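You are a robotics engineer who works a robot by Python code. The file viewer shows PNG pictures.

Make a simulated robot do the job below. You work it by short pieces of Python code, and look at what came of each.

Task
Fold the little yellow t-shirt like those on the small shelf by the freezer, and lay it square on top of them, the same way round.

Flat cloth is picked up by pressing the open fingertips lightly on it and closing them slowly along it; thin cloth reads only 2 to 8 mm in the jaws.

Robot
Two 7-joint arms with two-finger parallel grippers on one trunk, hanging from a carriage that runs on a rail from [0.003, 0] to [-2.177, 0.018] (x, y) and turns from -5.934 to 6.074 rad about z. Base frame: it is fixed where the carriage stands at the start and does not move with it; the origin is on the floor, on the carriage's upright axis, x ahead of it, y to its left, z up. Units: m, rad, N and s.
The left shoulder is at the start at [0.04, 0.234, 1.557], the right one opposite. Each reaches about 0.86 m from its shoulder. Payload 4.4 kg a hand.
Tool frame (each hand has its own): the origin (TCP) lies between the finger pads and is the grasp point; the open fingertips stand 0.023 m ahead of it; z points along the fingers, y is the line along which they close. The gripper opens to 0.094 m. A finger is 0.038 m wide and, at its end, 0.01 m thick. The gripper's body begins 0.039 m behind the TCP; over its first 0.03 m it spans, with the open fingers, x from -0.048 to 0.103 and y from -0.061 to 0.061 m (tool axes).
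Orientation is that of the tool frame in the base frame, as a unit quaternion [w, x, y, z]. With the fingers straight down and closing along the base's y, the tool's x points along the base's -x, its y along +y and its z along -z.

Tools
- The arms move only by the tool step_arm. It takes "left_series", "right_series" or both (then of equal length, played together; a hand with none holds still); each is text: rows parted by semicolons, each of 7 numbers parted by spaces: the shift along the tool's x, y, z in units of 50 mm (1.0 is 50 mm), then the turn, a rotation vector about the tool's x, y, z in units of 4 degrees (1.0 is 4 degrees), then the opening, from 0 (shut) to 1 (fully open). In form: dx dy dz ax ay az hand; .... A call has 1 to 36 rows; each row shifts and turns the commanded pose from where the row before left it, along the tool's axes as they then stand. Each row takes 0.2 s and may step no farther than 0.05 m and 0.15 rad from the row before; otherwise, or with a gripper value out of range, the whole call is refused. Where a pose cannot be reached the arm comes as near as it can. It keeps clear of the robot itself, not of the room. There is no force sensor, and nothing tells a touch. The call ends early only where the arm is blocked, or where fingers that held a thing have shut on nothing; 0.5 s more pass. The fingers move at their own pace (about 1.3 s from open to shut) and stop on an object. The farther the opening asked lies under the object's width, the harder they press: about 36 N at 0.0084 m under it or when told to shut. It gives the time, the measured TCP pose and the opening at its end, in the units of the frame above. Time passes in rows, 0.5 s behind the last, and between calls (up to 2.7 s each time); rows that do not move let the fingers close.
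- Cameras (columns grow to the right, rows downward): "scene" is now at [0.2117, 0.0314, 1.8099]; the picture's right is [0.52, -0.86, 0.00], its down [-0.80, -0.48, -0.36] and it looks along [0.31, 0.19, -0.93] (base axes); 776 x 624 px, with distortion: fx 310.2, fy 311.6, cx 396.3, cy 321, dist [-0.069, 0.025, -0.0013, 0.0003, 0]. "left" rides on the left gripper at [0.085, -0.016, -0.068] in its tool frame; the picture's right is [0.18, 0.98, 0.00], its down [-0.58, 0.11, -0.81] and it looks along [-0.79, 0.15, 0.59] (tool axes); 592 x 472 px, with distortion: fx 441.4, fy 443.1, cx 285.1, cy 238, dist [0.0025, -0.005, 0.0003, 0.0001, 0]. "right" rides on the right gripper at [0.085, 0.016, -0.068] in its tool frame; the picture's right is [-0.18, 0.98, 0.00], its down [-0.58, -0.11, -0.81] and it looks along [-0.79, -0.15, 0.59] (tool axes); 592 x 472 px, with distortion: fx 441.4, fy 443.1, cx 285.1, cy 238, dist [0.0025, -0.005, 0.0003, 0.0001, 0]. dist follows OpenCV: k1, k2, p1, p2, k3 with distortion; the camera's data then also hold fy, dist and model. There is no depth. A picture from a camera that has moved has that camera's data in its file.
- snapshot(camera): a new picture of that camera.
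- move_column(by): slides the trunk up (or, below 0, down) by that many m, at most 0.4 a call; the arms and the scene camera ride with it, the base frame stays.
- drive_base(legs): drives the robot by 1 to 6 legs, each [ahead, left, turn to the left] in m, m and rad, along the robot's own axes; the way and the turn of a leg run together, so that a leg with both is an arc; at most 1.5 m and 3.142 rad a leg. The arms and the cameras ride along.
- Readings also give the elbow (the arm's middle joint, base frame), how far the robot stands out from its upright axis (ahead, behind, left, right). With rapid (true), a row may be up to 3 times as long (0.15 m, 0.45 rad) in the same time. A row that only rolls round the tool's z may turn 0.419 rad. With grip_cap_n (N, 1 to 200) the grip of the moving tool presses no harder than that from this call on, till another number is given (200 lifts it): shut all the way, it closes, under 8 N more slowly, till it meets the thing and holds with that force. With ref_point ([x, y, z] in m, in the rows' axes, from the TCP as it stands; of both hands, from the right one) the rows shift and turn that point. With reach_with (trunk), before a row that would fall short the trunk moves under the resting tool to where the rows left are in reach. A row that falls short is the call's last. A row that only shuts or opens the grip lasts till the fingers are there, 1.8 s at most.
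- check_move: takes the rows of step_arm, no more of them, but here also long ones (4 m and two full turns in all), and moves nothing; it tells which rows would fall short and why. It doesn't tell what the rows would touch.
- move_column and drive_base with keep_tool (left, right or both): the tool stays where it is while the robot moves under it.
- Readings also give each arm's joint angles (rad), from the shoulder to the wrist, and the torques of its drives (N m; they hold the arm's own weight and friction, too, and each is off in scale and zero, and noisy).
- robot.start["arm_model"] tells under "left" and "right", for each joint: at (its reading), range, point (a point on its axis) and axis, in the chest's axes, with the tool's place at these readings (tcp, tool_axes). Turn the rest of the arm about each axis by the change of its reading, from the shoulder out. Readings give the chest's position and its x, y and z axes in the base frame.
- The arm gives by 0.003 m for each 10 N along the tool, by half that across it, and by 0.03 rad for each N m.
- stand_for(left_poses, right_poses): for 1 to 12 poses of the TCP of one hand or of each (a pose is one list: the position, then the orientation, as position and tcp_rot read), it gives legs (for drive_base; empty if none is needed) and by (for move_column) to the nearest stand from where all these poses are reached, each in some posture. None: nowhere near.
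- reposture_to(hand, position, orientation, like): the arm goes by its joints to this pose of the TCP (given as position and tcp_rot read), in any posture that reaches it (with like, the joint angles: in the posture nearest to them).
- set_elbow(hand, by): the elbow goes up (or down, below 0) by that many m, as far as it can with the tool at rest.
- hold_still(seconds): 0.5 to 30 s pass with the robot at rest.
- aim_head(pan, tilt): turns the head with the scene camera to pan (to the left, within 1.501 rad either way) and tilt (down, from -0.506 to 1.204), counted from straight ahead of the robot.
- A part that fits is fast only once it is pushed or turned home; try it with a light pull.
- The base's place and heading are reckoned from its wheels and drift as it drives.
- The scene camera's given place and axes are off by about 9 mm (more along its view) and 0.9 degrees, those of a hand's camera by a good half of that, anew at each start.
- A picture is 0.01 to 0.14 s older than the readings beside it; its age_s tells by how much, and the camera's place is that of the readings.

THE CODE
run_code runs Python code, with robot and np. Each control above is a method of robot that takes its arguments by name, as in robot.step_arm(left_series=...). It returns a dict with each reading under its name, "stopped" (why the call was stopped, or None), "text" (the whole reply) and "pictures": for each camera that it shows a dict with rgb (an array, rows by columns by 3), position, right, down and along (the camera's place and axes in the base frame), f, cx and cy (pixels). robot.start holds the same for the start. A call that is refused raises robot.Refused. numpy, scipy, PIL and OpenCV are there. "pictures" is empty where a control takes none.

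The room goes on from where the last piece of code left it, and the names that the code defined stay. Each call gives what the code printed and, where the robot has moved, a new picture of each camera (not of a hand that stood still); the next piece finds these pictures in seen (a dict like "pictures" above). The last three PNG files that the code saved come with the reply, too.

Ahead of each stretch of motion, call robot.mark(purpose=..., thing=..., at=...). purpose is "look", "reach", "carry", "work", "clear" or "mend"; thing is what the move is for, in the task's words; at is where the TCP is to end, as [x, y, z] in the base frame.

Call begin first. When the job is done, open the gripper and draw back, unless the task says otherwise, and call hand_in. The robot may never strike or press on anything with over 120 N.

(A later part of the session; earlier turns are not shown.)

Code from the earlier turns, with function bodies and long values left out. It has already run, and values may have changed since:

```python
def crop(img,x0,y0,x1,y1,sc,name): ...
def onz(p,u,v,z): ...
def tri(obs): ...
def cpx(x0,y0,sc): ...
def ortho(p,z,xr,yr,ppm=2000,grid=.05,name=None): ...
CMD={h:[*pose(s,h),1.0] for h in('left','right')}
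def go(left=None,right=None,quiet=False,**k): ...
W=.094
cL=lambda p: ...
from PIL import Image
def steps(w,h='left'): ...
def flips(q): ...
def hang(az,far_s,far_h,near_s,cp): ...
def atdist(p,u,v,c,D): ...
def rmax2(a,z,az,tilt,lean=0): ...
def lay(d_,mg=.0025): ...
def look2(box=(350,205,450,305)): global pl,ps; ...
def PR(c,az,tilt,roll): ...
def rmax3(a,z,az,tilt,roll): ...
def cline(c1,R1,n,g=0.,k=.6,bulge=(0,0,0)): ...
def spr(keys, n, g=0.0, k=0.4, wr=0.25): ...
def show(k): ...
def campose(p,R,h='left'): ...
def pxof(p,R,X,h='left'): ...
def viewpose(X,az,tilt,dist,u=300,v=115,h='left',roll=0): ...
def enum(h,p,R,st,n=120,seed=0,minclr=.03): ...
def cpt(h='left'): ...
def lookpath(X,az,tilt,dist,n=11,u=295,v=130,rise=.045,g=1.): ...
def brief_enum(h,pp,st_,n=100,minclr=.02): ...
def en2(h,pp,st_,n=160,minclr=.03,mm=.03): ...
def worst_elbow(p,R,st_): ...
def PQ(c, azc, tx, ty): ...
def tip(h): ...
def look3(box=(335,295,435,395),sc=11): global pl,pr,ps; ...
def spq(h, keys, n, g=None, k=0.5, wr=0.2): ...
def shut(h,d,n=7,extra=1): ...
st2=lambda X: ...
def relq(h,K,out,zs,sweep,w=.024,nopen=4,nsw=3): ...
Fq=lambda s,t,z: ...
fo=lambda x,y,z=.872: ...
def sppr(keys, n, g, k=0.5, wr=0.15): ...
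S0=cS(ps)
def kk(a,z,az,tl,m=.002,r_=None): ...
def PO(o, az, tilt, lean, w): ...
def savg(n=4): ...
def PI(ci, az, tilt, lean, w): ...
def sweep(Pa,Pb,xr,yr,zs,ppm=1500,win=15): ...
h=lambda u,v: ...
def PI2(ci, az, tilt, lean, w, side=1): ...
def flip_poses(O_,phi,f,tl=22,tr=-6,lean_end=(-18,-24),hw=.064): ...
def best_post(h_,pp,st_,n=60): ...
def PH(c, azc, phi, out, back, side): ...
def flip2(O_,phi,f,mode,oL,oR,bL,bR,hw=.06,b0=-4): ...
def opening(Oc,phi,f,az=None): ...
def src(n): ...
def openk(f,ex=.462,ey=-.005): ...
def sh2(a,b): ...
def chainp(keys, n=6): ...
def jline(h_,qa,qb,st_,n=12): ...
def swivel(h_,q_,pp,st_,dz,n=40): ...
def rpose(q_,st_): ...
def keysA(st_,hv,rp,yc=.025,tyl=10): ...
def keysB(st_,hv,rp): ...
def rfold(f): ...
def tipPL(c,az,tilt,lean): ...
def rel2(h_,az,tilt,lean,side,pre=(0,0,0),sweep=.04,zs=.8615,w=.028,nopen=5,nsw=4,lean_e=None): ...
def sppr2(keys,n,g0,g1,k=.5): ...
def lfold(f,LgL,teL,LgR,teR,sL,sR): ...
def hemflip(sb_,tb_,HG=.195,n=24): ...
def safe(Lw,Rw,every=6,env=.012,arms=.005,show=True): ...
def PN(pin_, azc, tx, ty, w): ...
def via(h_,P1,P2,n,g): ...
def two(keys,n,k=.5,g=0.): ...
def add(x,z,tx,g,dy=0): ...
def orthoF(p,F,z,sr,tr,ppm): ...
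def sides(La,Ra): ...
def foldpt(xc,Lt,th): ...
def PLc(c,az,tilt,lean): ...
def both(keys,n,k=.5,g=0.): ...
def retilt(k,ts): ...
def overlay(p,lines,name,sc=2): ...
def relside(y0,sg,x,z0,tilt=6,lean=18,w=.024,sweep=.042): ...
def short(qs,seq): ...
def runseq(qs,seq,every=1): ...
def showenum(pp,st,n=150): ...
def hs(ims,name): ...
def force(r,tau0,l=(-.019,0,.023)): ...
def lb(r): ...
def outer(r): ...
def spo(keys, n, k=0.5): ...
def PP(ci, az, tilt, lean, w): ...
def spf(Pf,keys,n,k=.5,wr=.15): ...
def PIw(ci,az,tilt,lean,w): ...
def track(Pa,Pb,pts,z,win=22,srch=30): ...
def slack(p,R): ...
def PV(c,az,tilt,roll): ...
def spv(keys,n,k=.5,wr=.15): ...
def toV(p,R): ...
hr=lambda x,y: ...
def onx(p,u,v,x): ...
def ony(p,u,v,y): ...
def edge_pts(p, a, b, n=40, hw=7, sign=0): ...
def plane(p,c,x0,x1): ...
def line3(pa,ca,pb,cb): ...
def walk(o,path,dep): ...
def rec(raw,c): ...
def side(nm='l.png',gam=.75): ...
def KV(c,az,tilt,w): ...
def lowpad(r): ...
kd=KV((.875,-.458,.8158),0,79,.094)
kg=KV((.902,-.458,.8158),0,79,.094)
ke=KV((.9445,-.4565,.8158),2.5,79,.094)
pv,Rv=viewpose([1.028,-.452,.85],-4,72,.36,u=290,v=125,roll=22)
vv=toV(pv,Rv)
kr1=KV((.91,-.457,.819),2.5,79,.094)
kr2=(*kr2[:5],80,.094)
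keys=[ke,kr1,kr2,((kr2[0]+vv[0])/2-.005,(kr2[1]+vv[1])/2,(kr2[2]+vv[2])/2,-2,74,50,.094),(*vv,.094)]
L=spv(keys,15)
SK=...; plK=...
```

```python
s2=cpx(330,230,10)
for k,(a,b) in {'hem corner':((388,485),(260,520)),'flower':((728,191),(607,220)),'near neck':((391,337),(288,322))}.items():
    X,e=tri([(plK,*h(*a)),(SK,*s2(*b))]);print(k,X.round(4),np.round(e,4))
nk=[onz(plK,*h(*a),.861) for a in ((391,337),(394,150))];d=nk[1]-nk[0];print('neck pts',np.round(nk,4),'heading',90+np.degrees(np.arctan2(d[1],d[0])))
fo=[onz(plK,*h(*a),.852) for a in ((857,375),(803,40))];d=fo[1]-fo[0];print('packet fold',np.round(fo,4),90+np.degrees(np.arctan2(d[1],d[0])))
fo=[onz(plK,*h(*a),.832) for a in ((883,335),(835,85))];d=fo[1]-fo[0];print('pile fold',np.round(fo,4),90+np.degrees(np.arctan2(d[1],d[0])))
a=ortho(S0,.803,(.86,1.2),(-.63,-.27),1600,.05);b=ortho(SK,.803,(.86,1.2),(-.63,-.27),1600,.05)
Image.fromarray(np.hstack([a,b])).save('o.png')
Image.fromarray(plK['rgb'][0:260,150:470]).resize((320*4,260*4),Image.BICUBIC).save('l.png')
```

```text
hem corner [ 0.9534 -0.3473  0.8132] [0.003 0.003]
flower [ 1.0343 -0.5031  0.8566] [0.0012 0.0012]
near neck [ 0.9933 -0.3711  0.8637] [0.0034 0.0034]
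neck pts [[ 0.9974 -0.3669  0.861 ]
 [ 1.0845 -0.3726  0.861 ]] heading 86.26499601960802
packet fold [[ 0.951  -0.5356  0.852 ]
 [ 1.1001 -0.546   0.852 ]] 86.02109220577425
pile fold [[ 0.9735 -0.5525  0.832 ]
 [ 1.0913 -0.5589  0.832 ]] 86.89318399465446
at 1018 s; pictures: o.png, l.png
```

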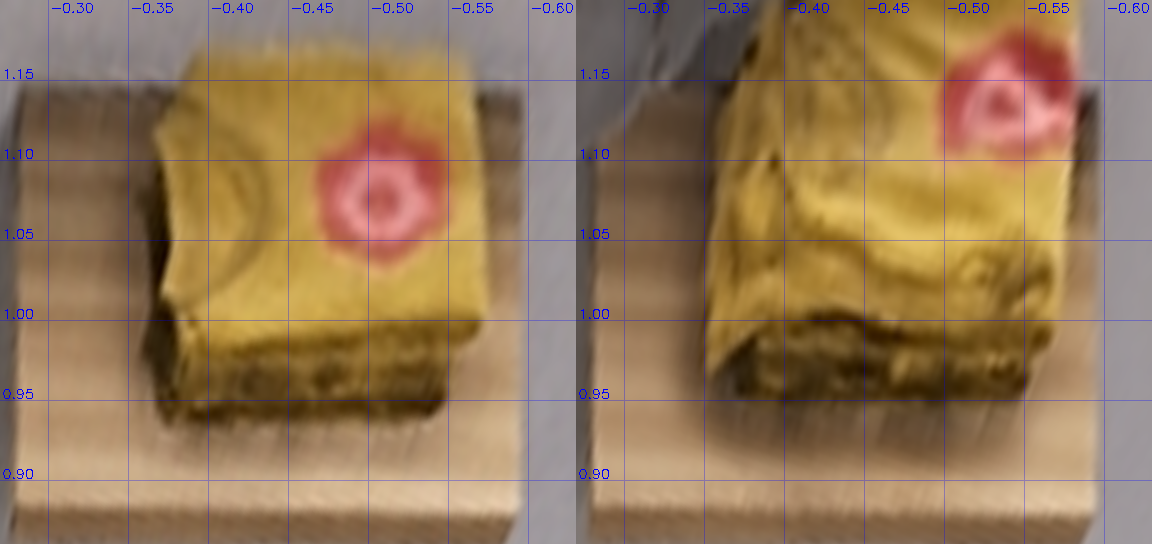

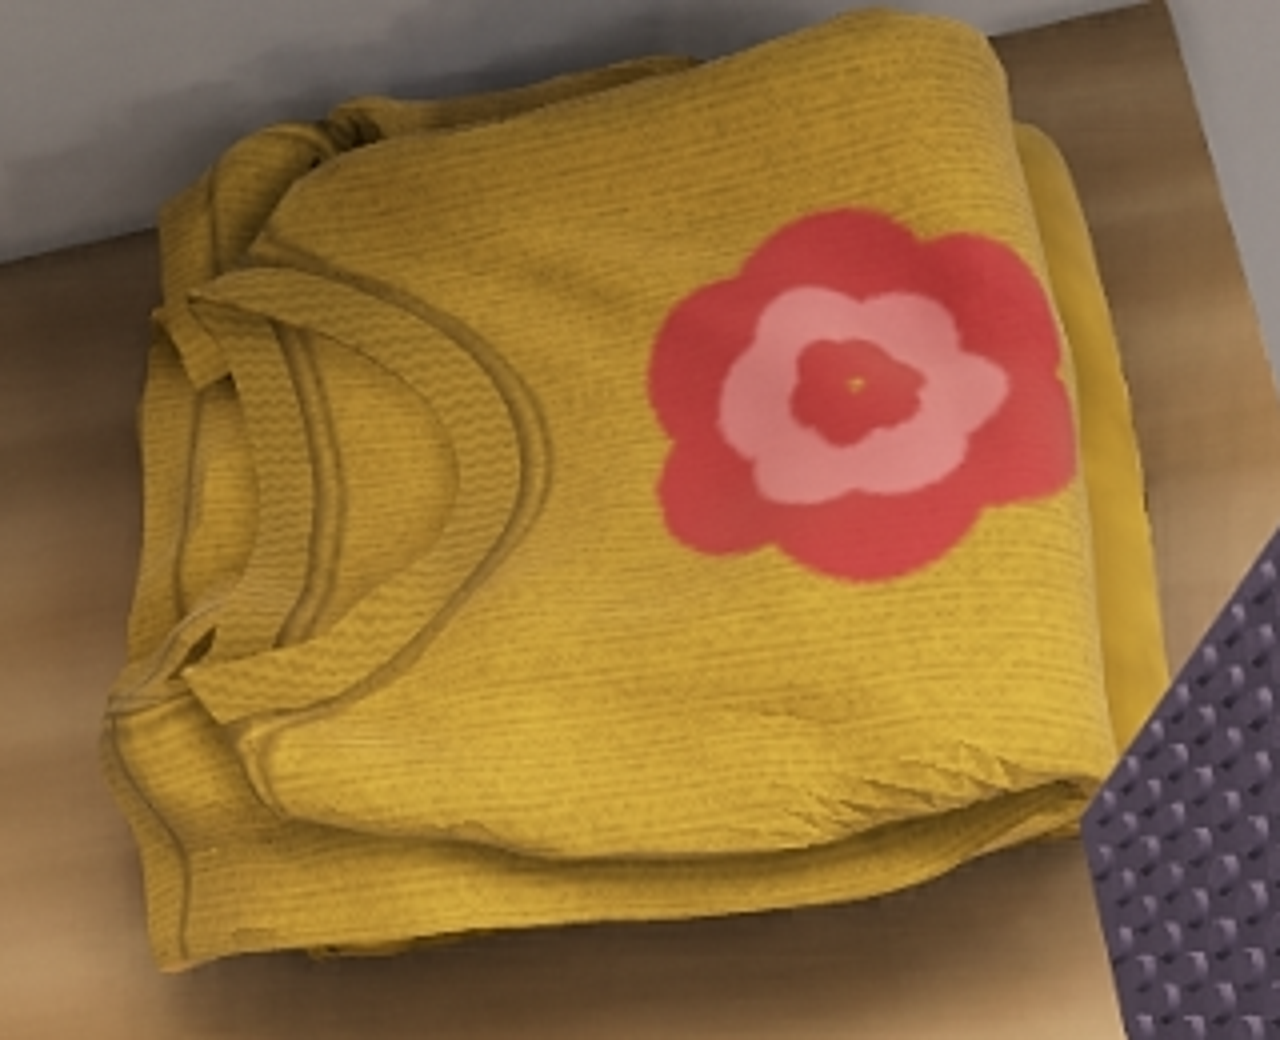

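```python
v0=toV(*CMD['left'][:2])
kp=(.917,-.445,.846,-3,85,90,.038)
keys=[(*v0,.094),(.882,-.455,.945,-3.5,78,58,.07),(.893,-.447,.868,-3,83.5,86,.044),kp]
L=spv(keys,14)
print(steps(L,'left'),[float(slack(*PV((.944,y_,.846),-3,85,90))) for y_ in (-.445,-.46)])
for x in L[-5:]: print((x[0]+x[1]@np.array([0,x[2]*W/2+.01,.023])).round(4),(x[0]+x[1]@np.array([0,.061,-.039])).round(4))
if safe(L,None,every=3,show=False):
    robot.mark(purpose='reach',thing='little yellow t-shirt',at=[float(x) for x in L[-1][0]])
    r=go(L,quiet=True);lb(r);print(lowpad(r))
    plL=side()
```

```text
(np.float64(0.0205), 0.138) [0.0285, 0.0209]
[ 0.8843 -0.4529  0.8486] [ 0.8193 -0.4532  0.8305]
[ 0.889  -0.4492  0.837 ] [ 0.8241 -0.4479  0.8154]
[ 0.8963 -0.447   0.8282] [ 0.8316 -0.4447  0.8044]
[ 0.9062 -0.4457  0.8217] [ 0.8416 -0.4426  0.7963]
[ 0.9145 -0.4449  0.8171] [ 0.85   -0.4415  0.7906]
worst [0. 0.] [0.3447 0.1084 0.0634]
check: every row is in reach
OK
 None corner [ 0.9193 -0.4222  0.8452] dev [ 1.5  3.6 -0.9] rot [ 0.23 -0.19  0.47] w 0.0381 q [ 0.87  1.53 -1.75  0.92  0.26 -1.04 -2.4 ] tau [6.97, 12.21, 6.1, -6.08, -0.47, -0.73, -0.02] chest 1.0833
[ 0.9169 -0.4411  0.8262]
at 1021 s; pictures: scene, left, l.png
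```

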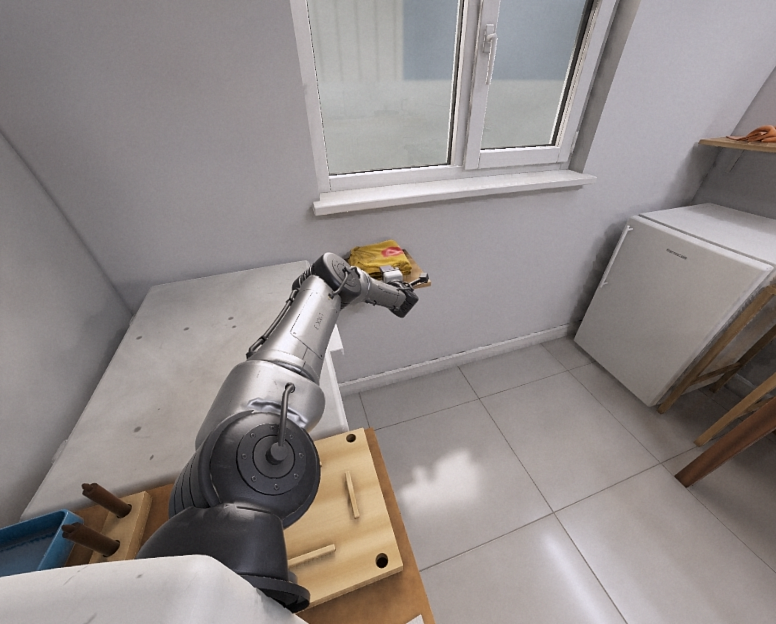

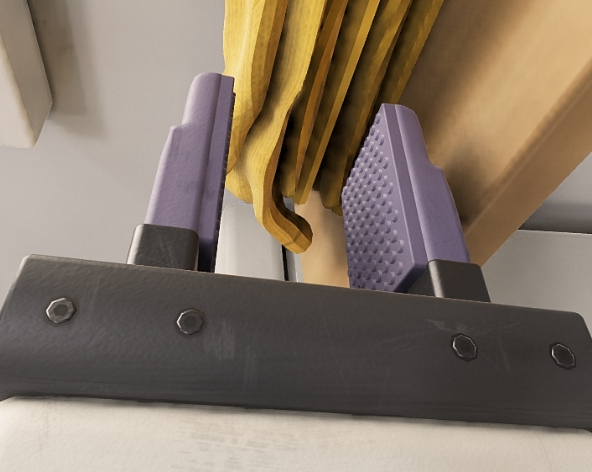

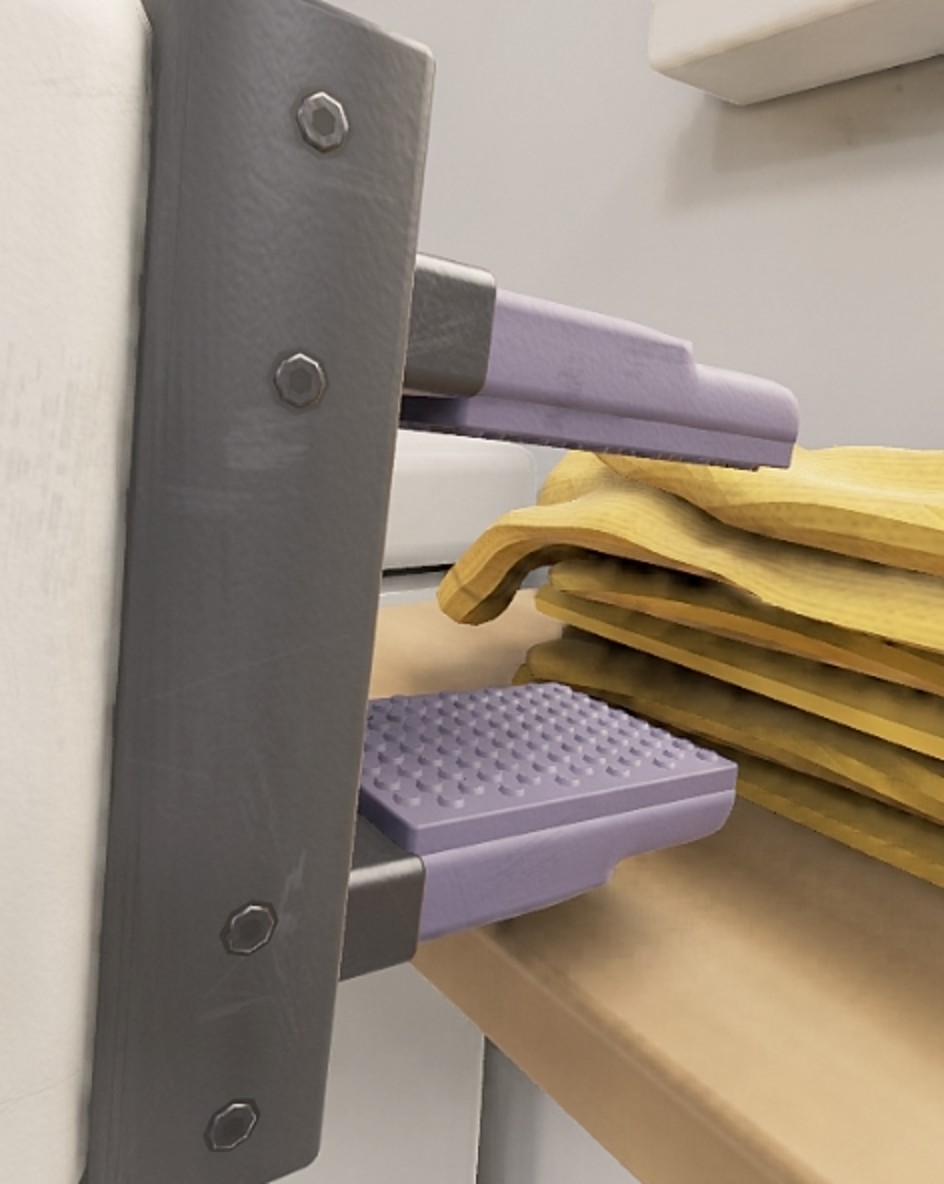

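```python
print(plL['position'])
for z in (.84,.845,.85): print(z,[onz(plK,*h(*a),z)[:2].round(4).tolist() for a in ((450,473),(550,466),(600,462),(650,457),(700,451),(750,443),(840,413))])
print('top half edge',[onz(plK,*h(*a),.857)[:2].round(4).tolist() for a in ((440,407),(520,422),(600,433),(700,428),(800,400))])
for nm_,q_ in (('roll top',[(600,510),(720,540),(830,560),(943,575)]),('roll crease',[(600,532),(720,575),(830,598),(943,618)]),('roll low',[(600,550),(720,583),(830,622),(943,650)])):
    print(nm_,[onx(plL,*hr(*a),.94)[1:].round(4).tolist() for a in q_])
print('top shirt lower edge',[onz(plL,*hr(*a),.8215).round(4).tolist() for a in ((537,608),(740,682),(943,755))])
print('bottom lower edge',[onz(plL,*hr(*a),.802).round(4).tolist() for a in ((745,812),(943,888))])
X,e=tri([(plK,*h(388,485)),(plL,*hr(462,622))]);print('corner',X.round(4),e)
```

```text
[ 0.8196 -0.5239  0.8711]
0.84 [[0.9456, -0.3803], [0.9414, -0.42], [0.9395, -0.4393], [0.9381, -0.4582], [0.9371, -0.4769], [0.9369, -0.4954], [0.9424, -0.5291]]
0.845 [[0.9437, -0.3818], [0.9395, -0.4208], [0.9377, -0.4398], [0.9363, -0.4585], [0.9353, -0.4768], [0.9351, -0.495], [0.9406, -0.5282]]
0.85 [[0.9418, -0.3833], [0.9377, -0.4217], [0.9359, -0.4404], [0.9346, -0.4587], [0.9336, -0.4768], [0.9334, -0.4947], [0.9387, -0.5273]]
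top half edge [[0.9661, -0.3834], [0.9542, -0.4136], [0.9444, -0.4425], [0.9396, -0.4781], [0.9435, -0.5139]]
roll top [[-0.4112, 0.852], [-0.438, 0.8506], [-0.4572, 0.8506], [-0.473, 0.8514]]
roll crease [[-0.4116, 0.8479], [-0.4387, 0.8449], [-0.4579, 0.8451], [-0.4739, 0.8457]]
roll low [[-0.412, 0.8446], [-0.4389, 0.8436], [-0.4584, 0.8416], [-0.4745, 0.8415]]
top shirt lower edge [[0.9648, -0.3698, 0.8215], [0.9593, -0.4319, 0.8215], [0.9563, -0.4702, 0.8215]]
bottom lower edge [[0.9499, -0.442, 0.802], [0.9541, -0.4741, 0.802]]
corner [ 0.9573 -0.346   0.8132] [0.0025249273514775725, 0.002524927351478013]
at 1021 s; pictures: none, as the robot has not moved
```

```python
kq=(.935,-.438,.852,-3,85,90,.032);kq2=(.9445,-.4365,.8515,-3,85,90,.030);kq3=(.9445,-.4365,.8485,-3,85,90,.012)
L=spv([kp,kq,kq2],5)+spv([kq2,kq3],3)+[(*PV(kq3[:3],*kq3[3:6]),0.)]
if safe(L,None,every=3,show=False):
    robot.mark(purpose='reach',thing='little yellow t-shirt',at=[float(x) for x in L[-1][0]])
    r=go(L,quiet=True,grip_cap_n=14);lb(r);print(lowpad(r))
    plM=side()
```

```text
worst [0.0001 0.    ] [0.3447 0.1024 0.0634]
check: every row is in reach
OK
 None corner [ 0.9466 -0.4141  0.8485] dev [ 1.3  3.2 -0.1] rot [ 0.12 -0.07  0.47] w 0.0039 q [ 0.83  1.5  -1.76  0.77  0.3  -0.93 -2.4 ] tau [6.11, 12.85, 4.54, -6.55, -0.38, -0.77, -0.02] chest 1.0833
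[ 0.9456 -0.4331  0.8465]
at 1025 s; pictures: scene, left, l.png
```

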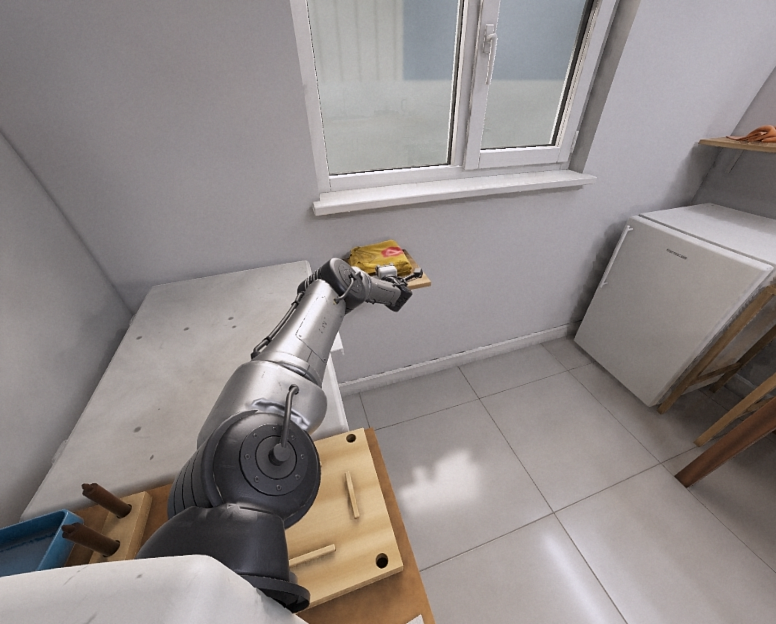

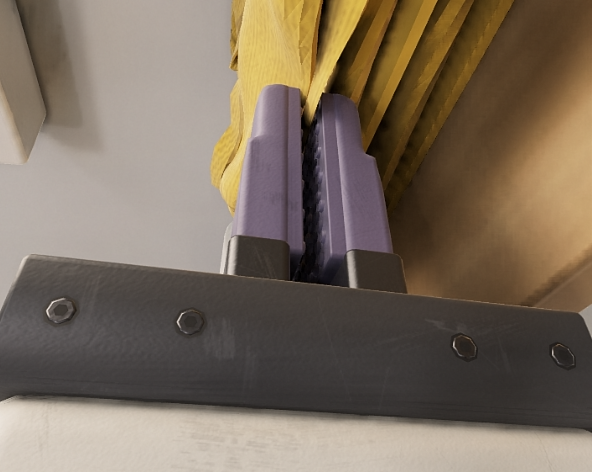

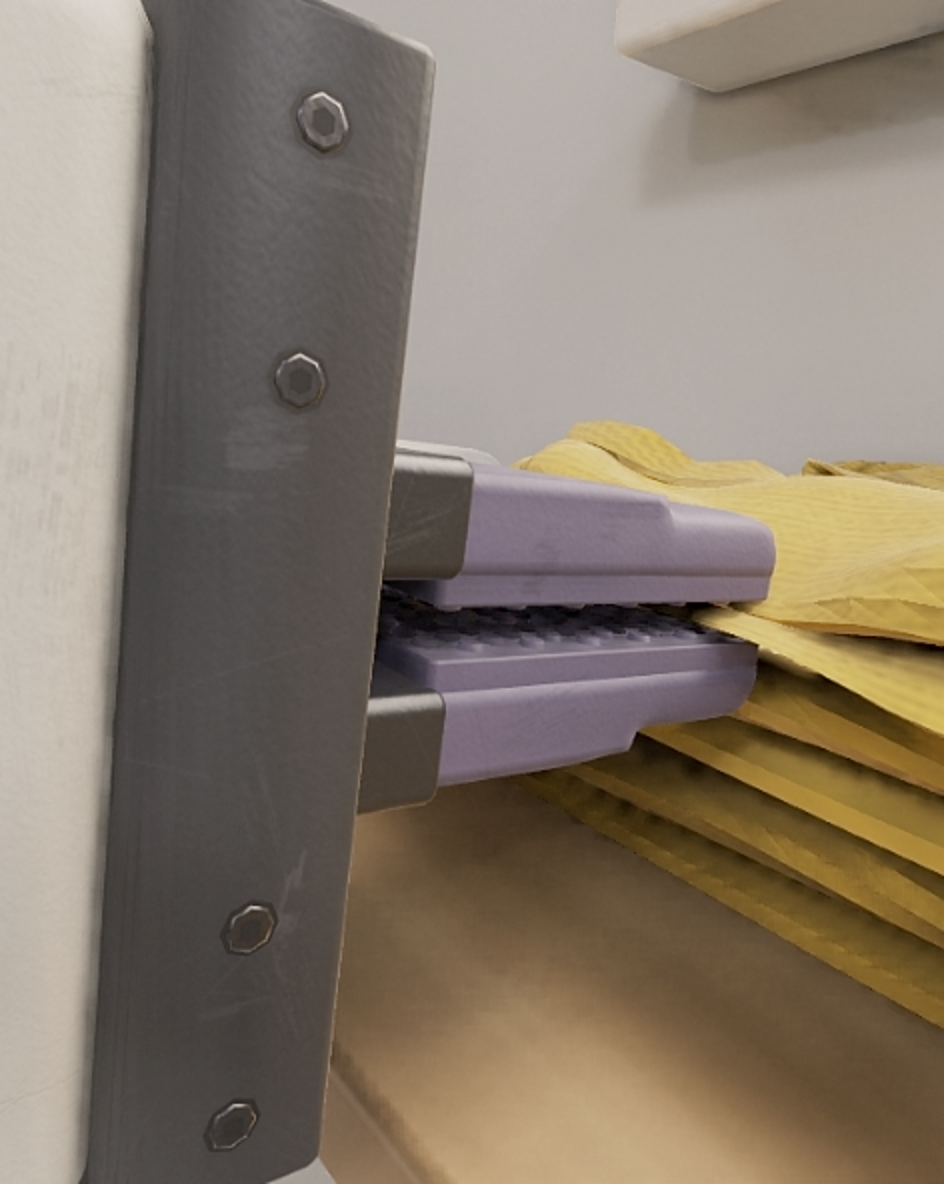

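```python
Sa=savg(6)
k8=(.9445,-.4365,.8485,-3,85,90,0.);k9=(.9455,-.4505,.8505,-3,85,90,0.)
L=spv([k8,k9],6)
if safe(L,None,every=3,show=False):
    robot.mark(purpose='work',thing='little yellow t-shirt',at=[float(x) for x in L[-1][0]])
    r=go(L,quiet=True);lb(r);print(lowpad(r))
    plN=side()
    Sb=savg(6)
    crop(Sa['rgb'],330,230,440,310,10,'c0.png');crop(Sb['rgb'],330,230,440,310,10,'c.png')
```

```text
worst [0.0001 0.    ] [0.3447 0.0961 0.0634]
check: every row is in reach
OK
 None corner [ 0.9483 -0.4276  0.8502] dev [ 2.   3.7 -0.4] rot [ 0.12 -0.07  0.47] w 0.0036 q [ 0.84  1.46 -1.74  0.7   0.31 -0.9  -2.44] tau [6.53, 12.41, 4.09, -6.63, -0.39, -0.58, 0.03] chest 1.0833
[ 0.9473 -0.4466  0.8483]
at 1027 s; pictures: scene, left, l.png, c0.png, c.png
```

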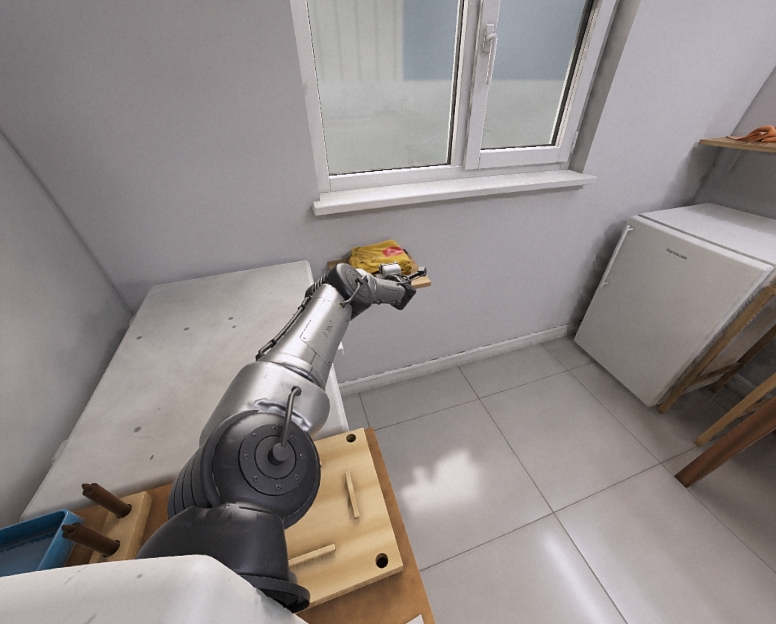

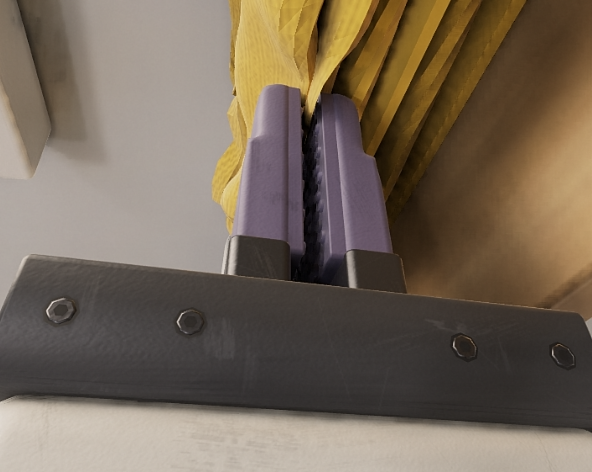

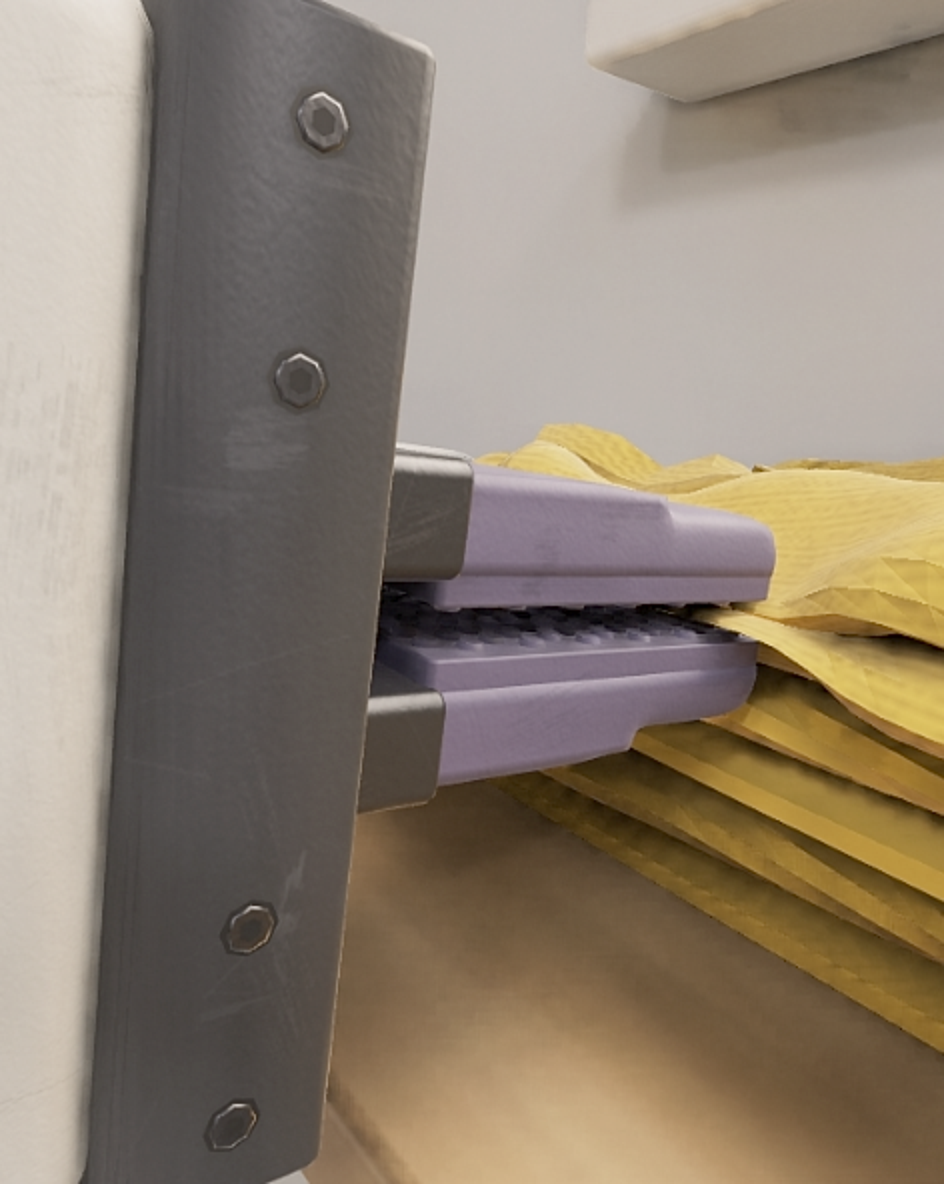

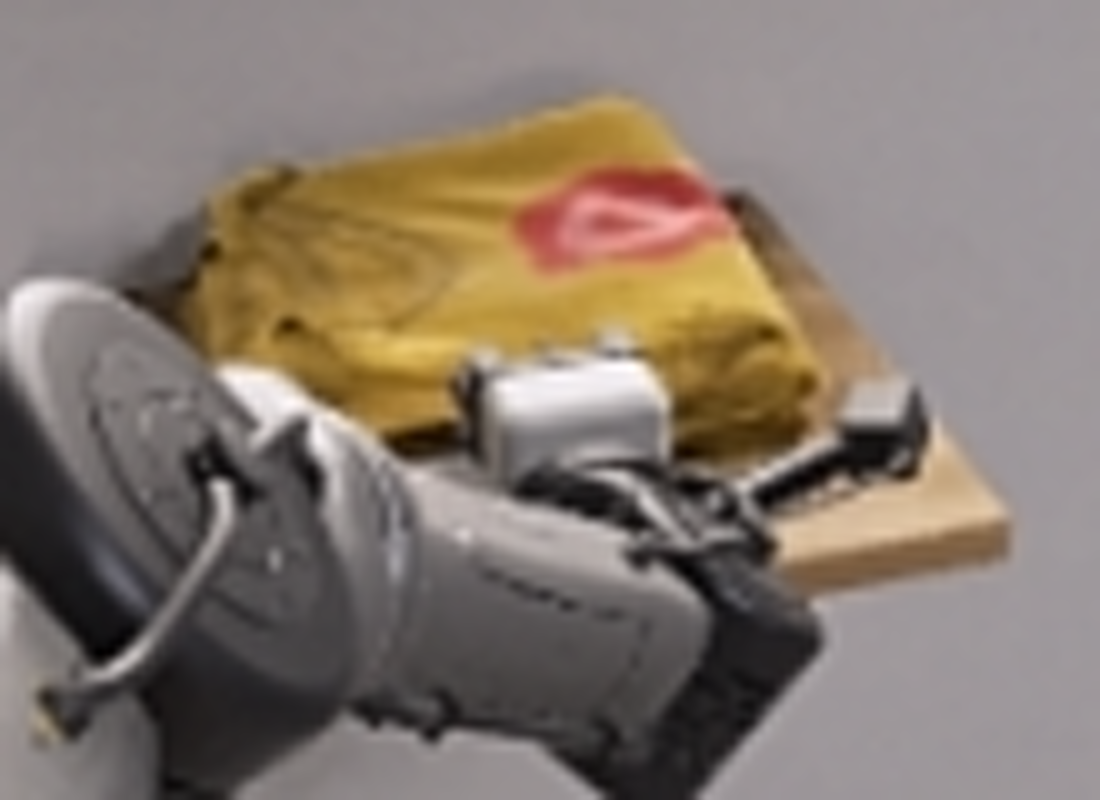

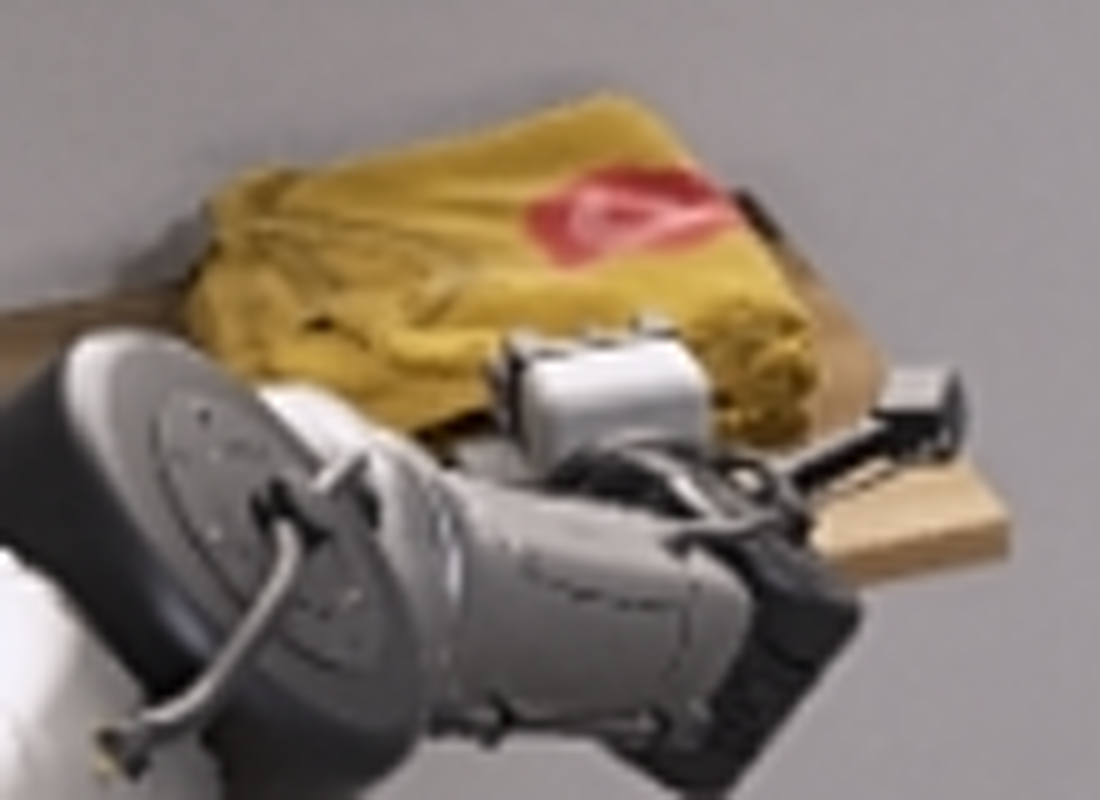

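```python
ko=(.945,-.4505,.8515,-3,85,90,.03);kb=(.915,-.450,.852,-3,85,90,.05)
L=[(*PV((.9455,-.4505,z_),-3,85,90),w_/W) for z_,w_ in ((.8505,.014),(.851,.024),(.8515,.03),(.8515,.03))]+spv([ko,kb],4)
if safe(L,None,every=3,show=False):
    robot.mark(purpose='clear',thing='little yellow t-shirt',at=[float(x) for x in L[-1][0]])
    r=go(L,quiet=True);lb(r);print(lowpad(r))
    plO=side()
    Sb=savg(6);crop(Sb['rgb'],330,230,440,310,10,'c.png')
```

```text
worst [0.0001 0.    ] [0.3447 0.0961 0.0634]
check: every row is in reach
OK
 None corner [ 0.9179 -0.4272  0.8518] dev [ 2.   3.8 -0.2] rot [-0.01 -0.07  0.13] w 0.0501 q [ 0.87  1.54 -1.72  0.93  0.25 -1.05 -2.42] tau [7.12, 12.36, 6.14, -6.2, -0.46, -0.76, -0.04] chest 1.0833
[ 0.9148 -0.446   0.8269]
at 1030 s; pictures: scene, left, l.png, c.png
```

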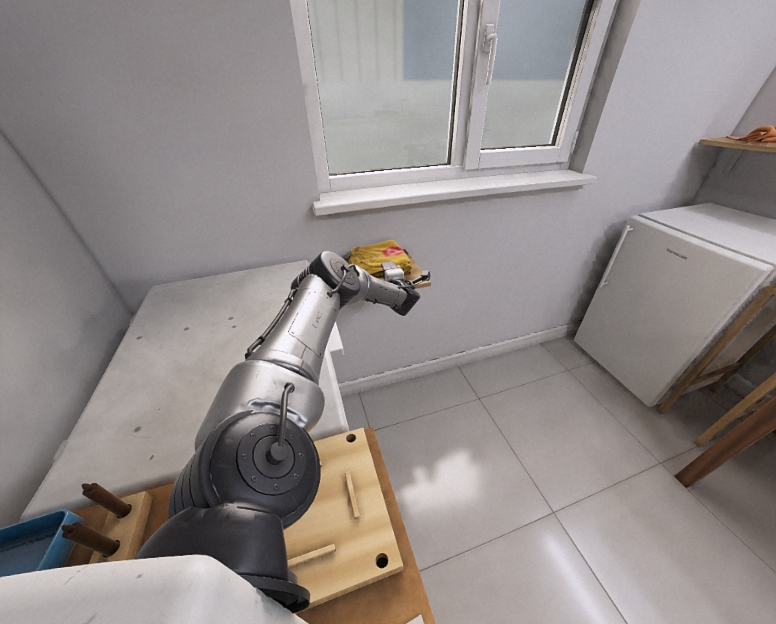

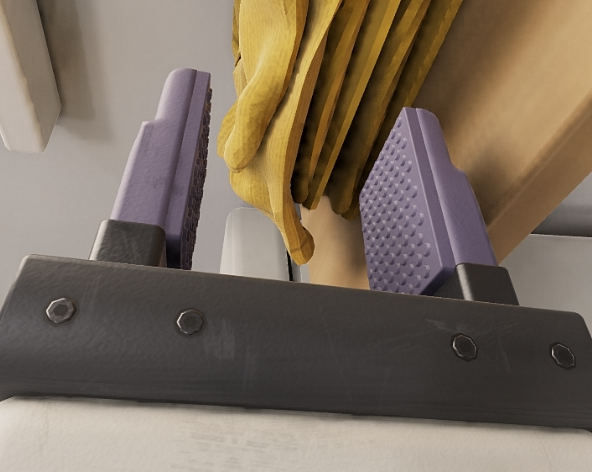

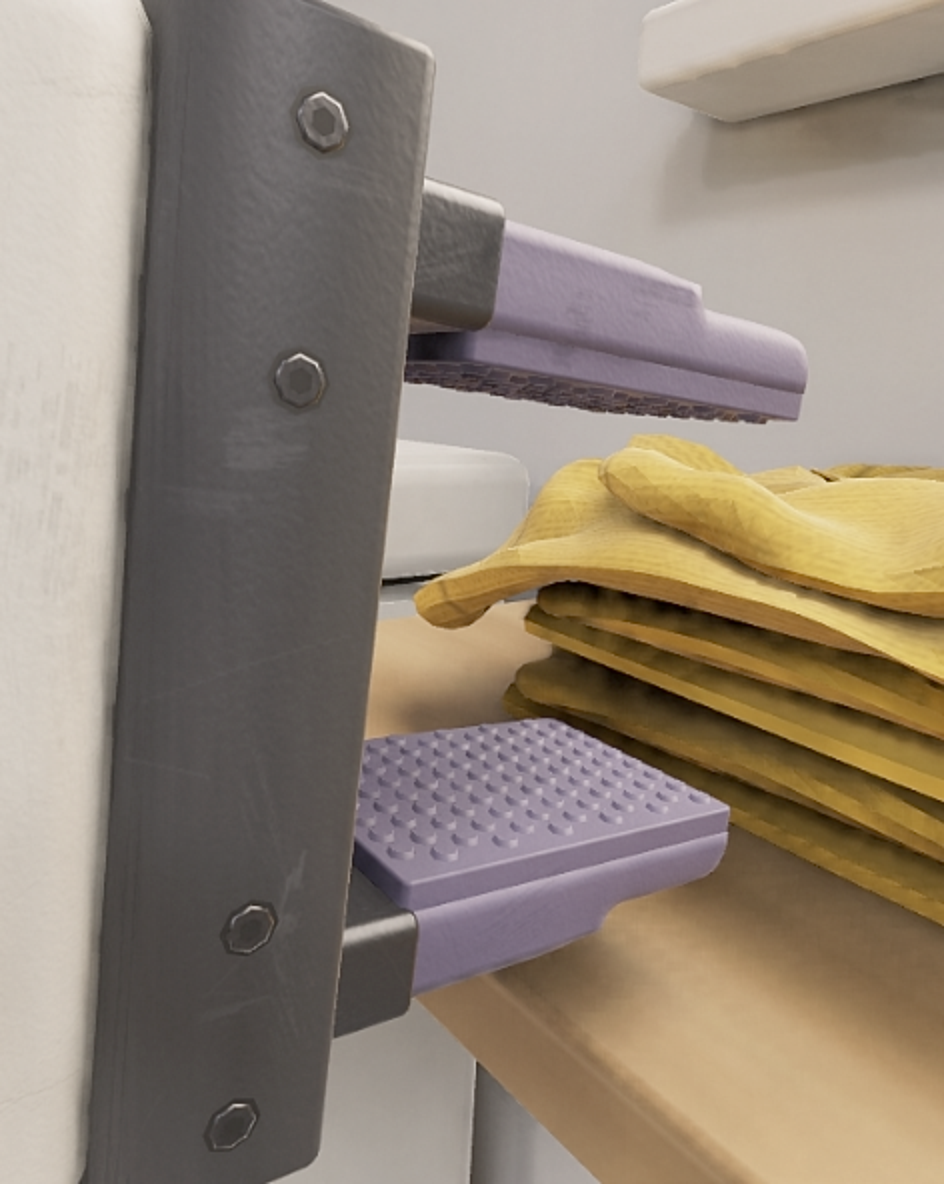

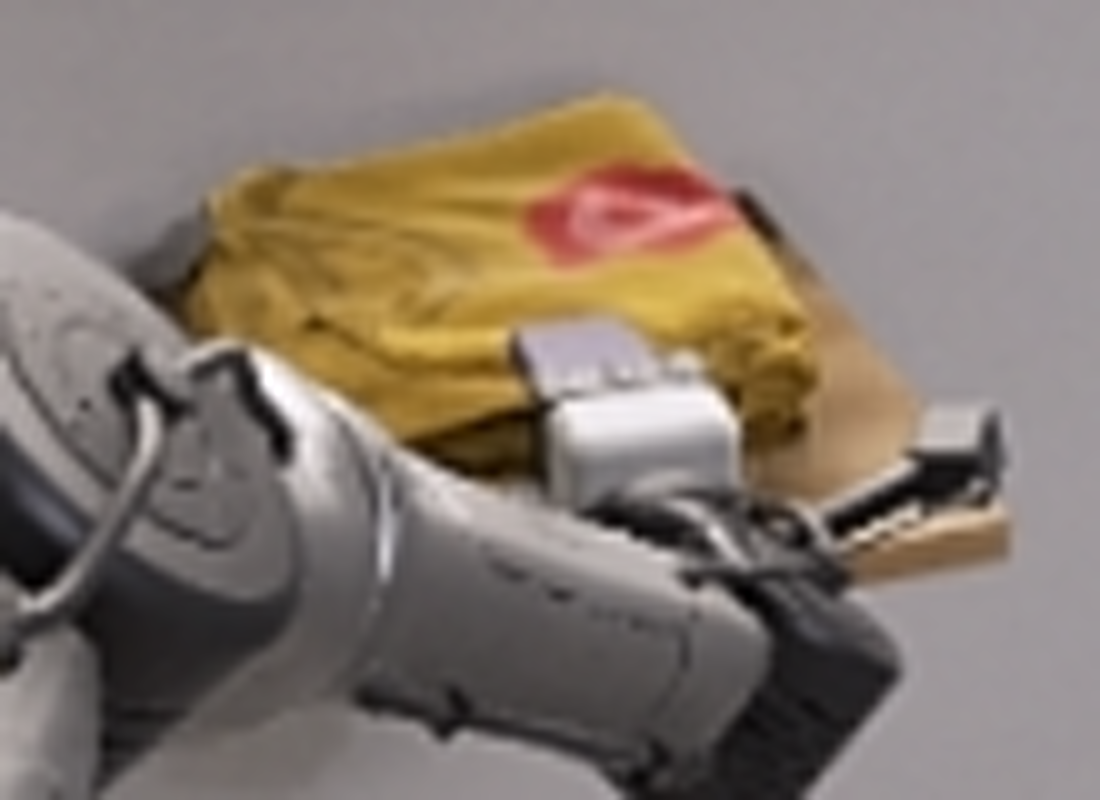

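```python
keys=[kb,(.893,-.451,.875,-3,83.5,86,.06),(.882,-.457,.95,-3.5,78,58,.08),(*vv,.094)]
L=spv(keys,14)
if safe(L,None,every=3,show=False):
    robot.mark(purpose='clear',thing='little yellow t-shirt',at=[float(x) for x in L[-1][0]])
    r=go(L,quiet=True);lb(r)
    plP=cL(robot.snapshot(camera='left')['pictures']['left'])
    Image.fromarray(plP['rgb']).resize((1184,944),Image.BICUBIC).save('l.png')
    SP=savg(8);crop(SP['rgb'],330,230,440,310,10,'c.png')
    ortho(plP,.855,(.88,1.18),(-.62,-.30),3000,.02,'o.png')
```

```text
worst [0. 0.] [0.3447 0.1117 0.0634]
check: every row is in reach
OK
 None corner [ 0.8885 -0.4558  1.0239] dev [ 1.5  3.1 -0.4] rot [-0.42 -0.23  0.11] w 0.0921 q [ 1.37  1.78 -1.4   1.2   0.38 -1.21 -2.06] tau [3.7, 4.15, 11.26, 0.27, -0.73, 0.16, 0.01] chest 1.0828
at 1033 s; pictures: scene, left, l.png, c.png, o.png
```

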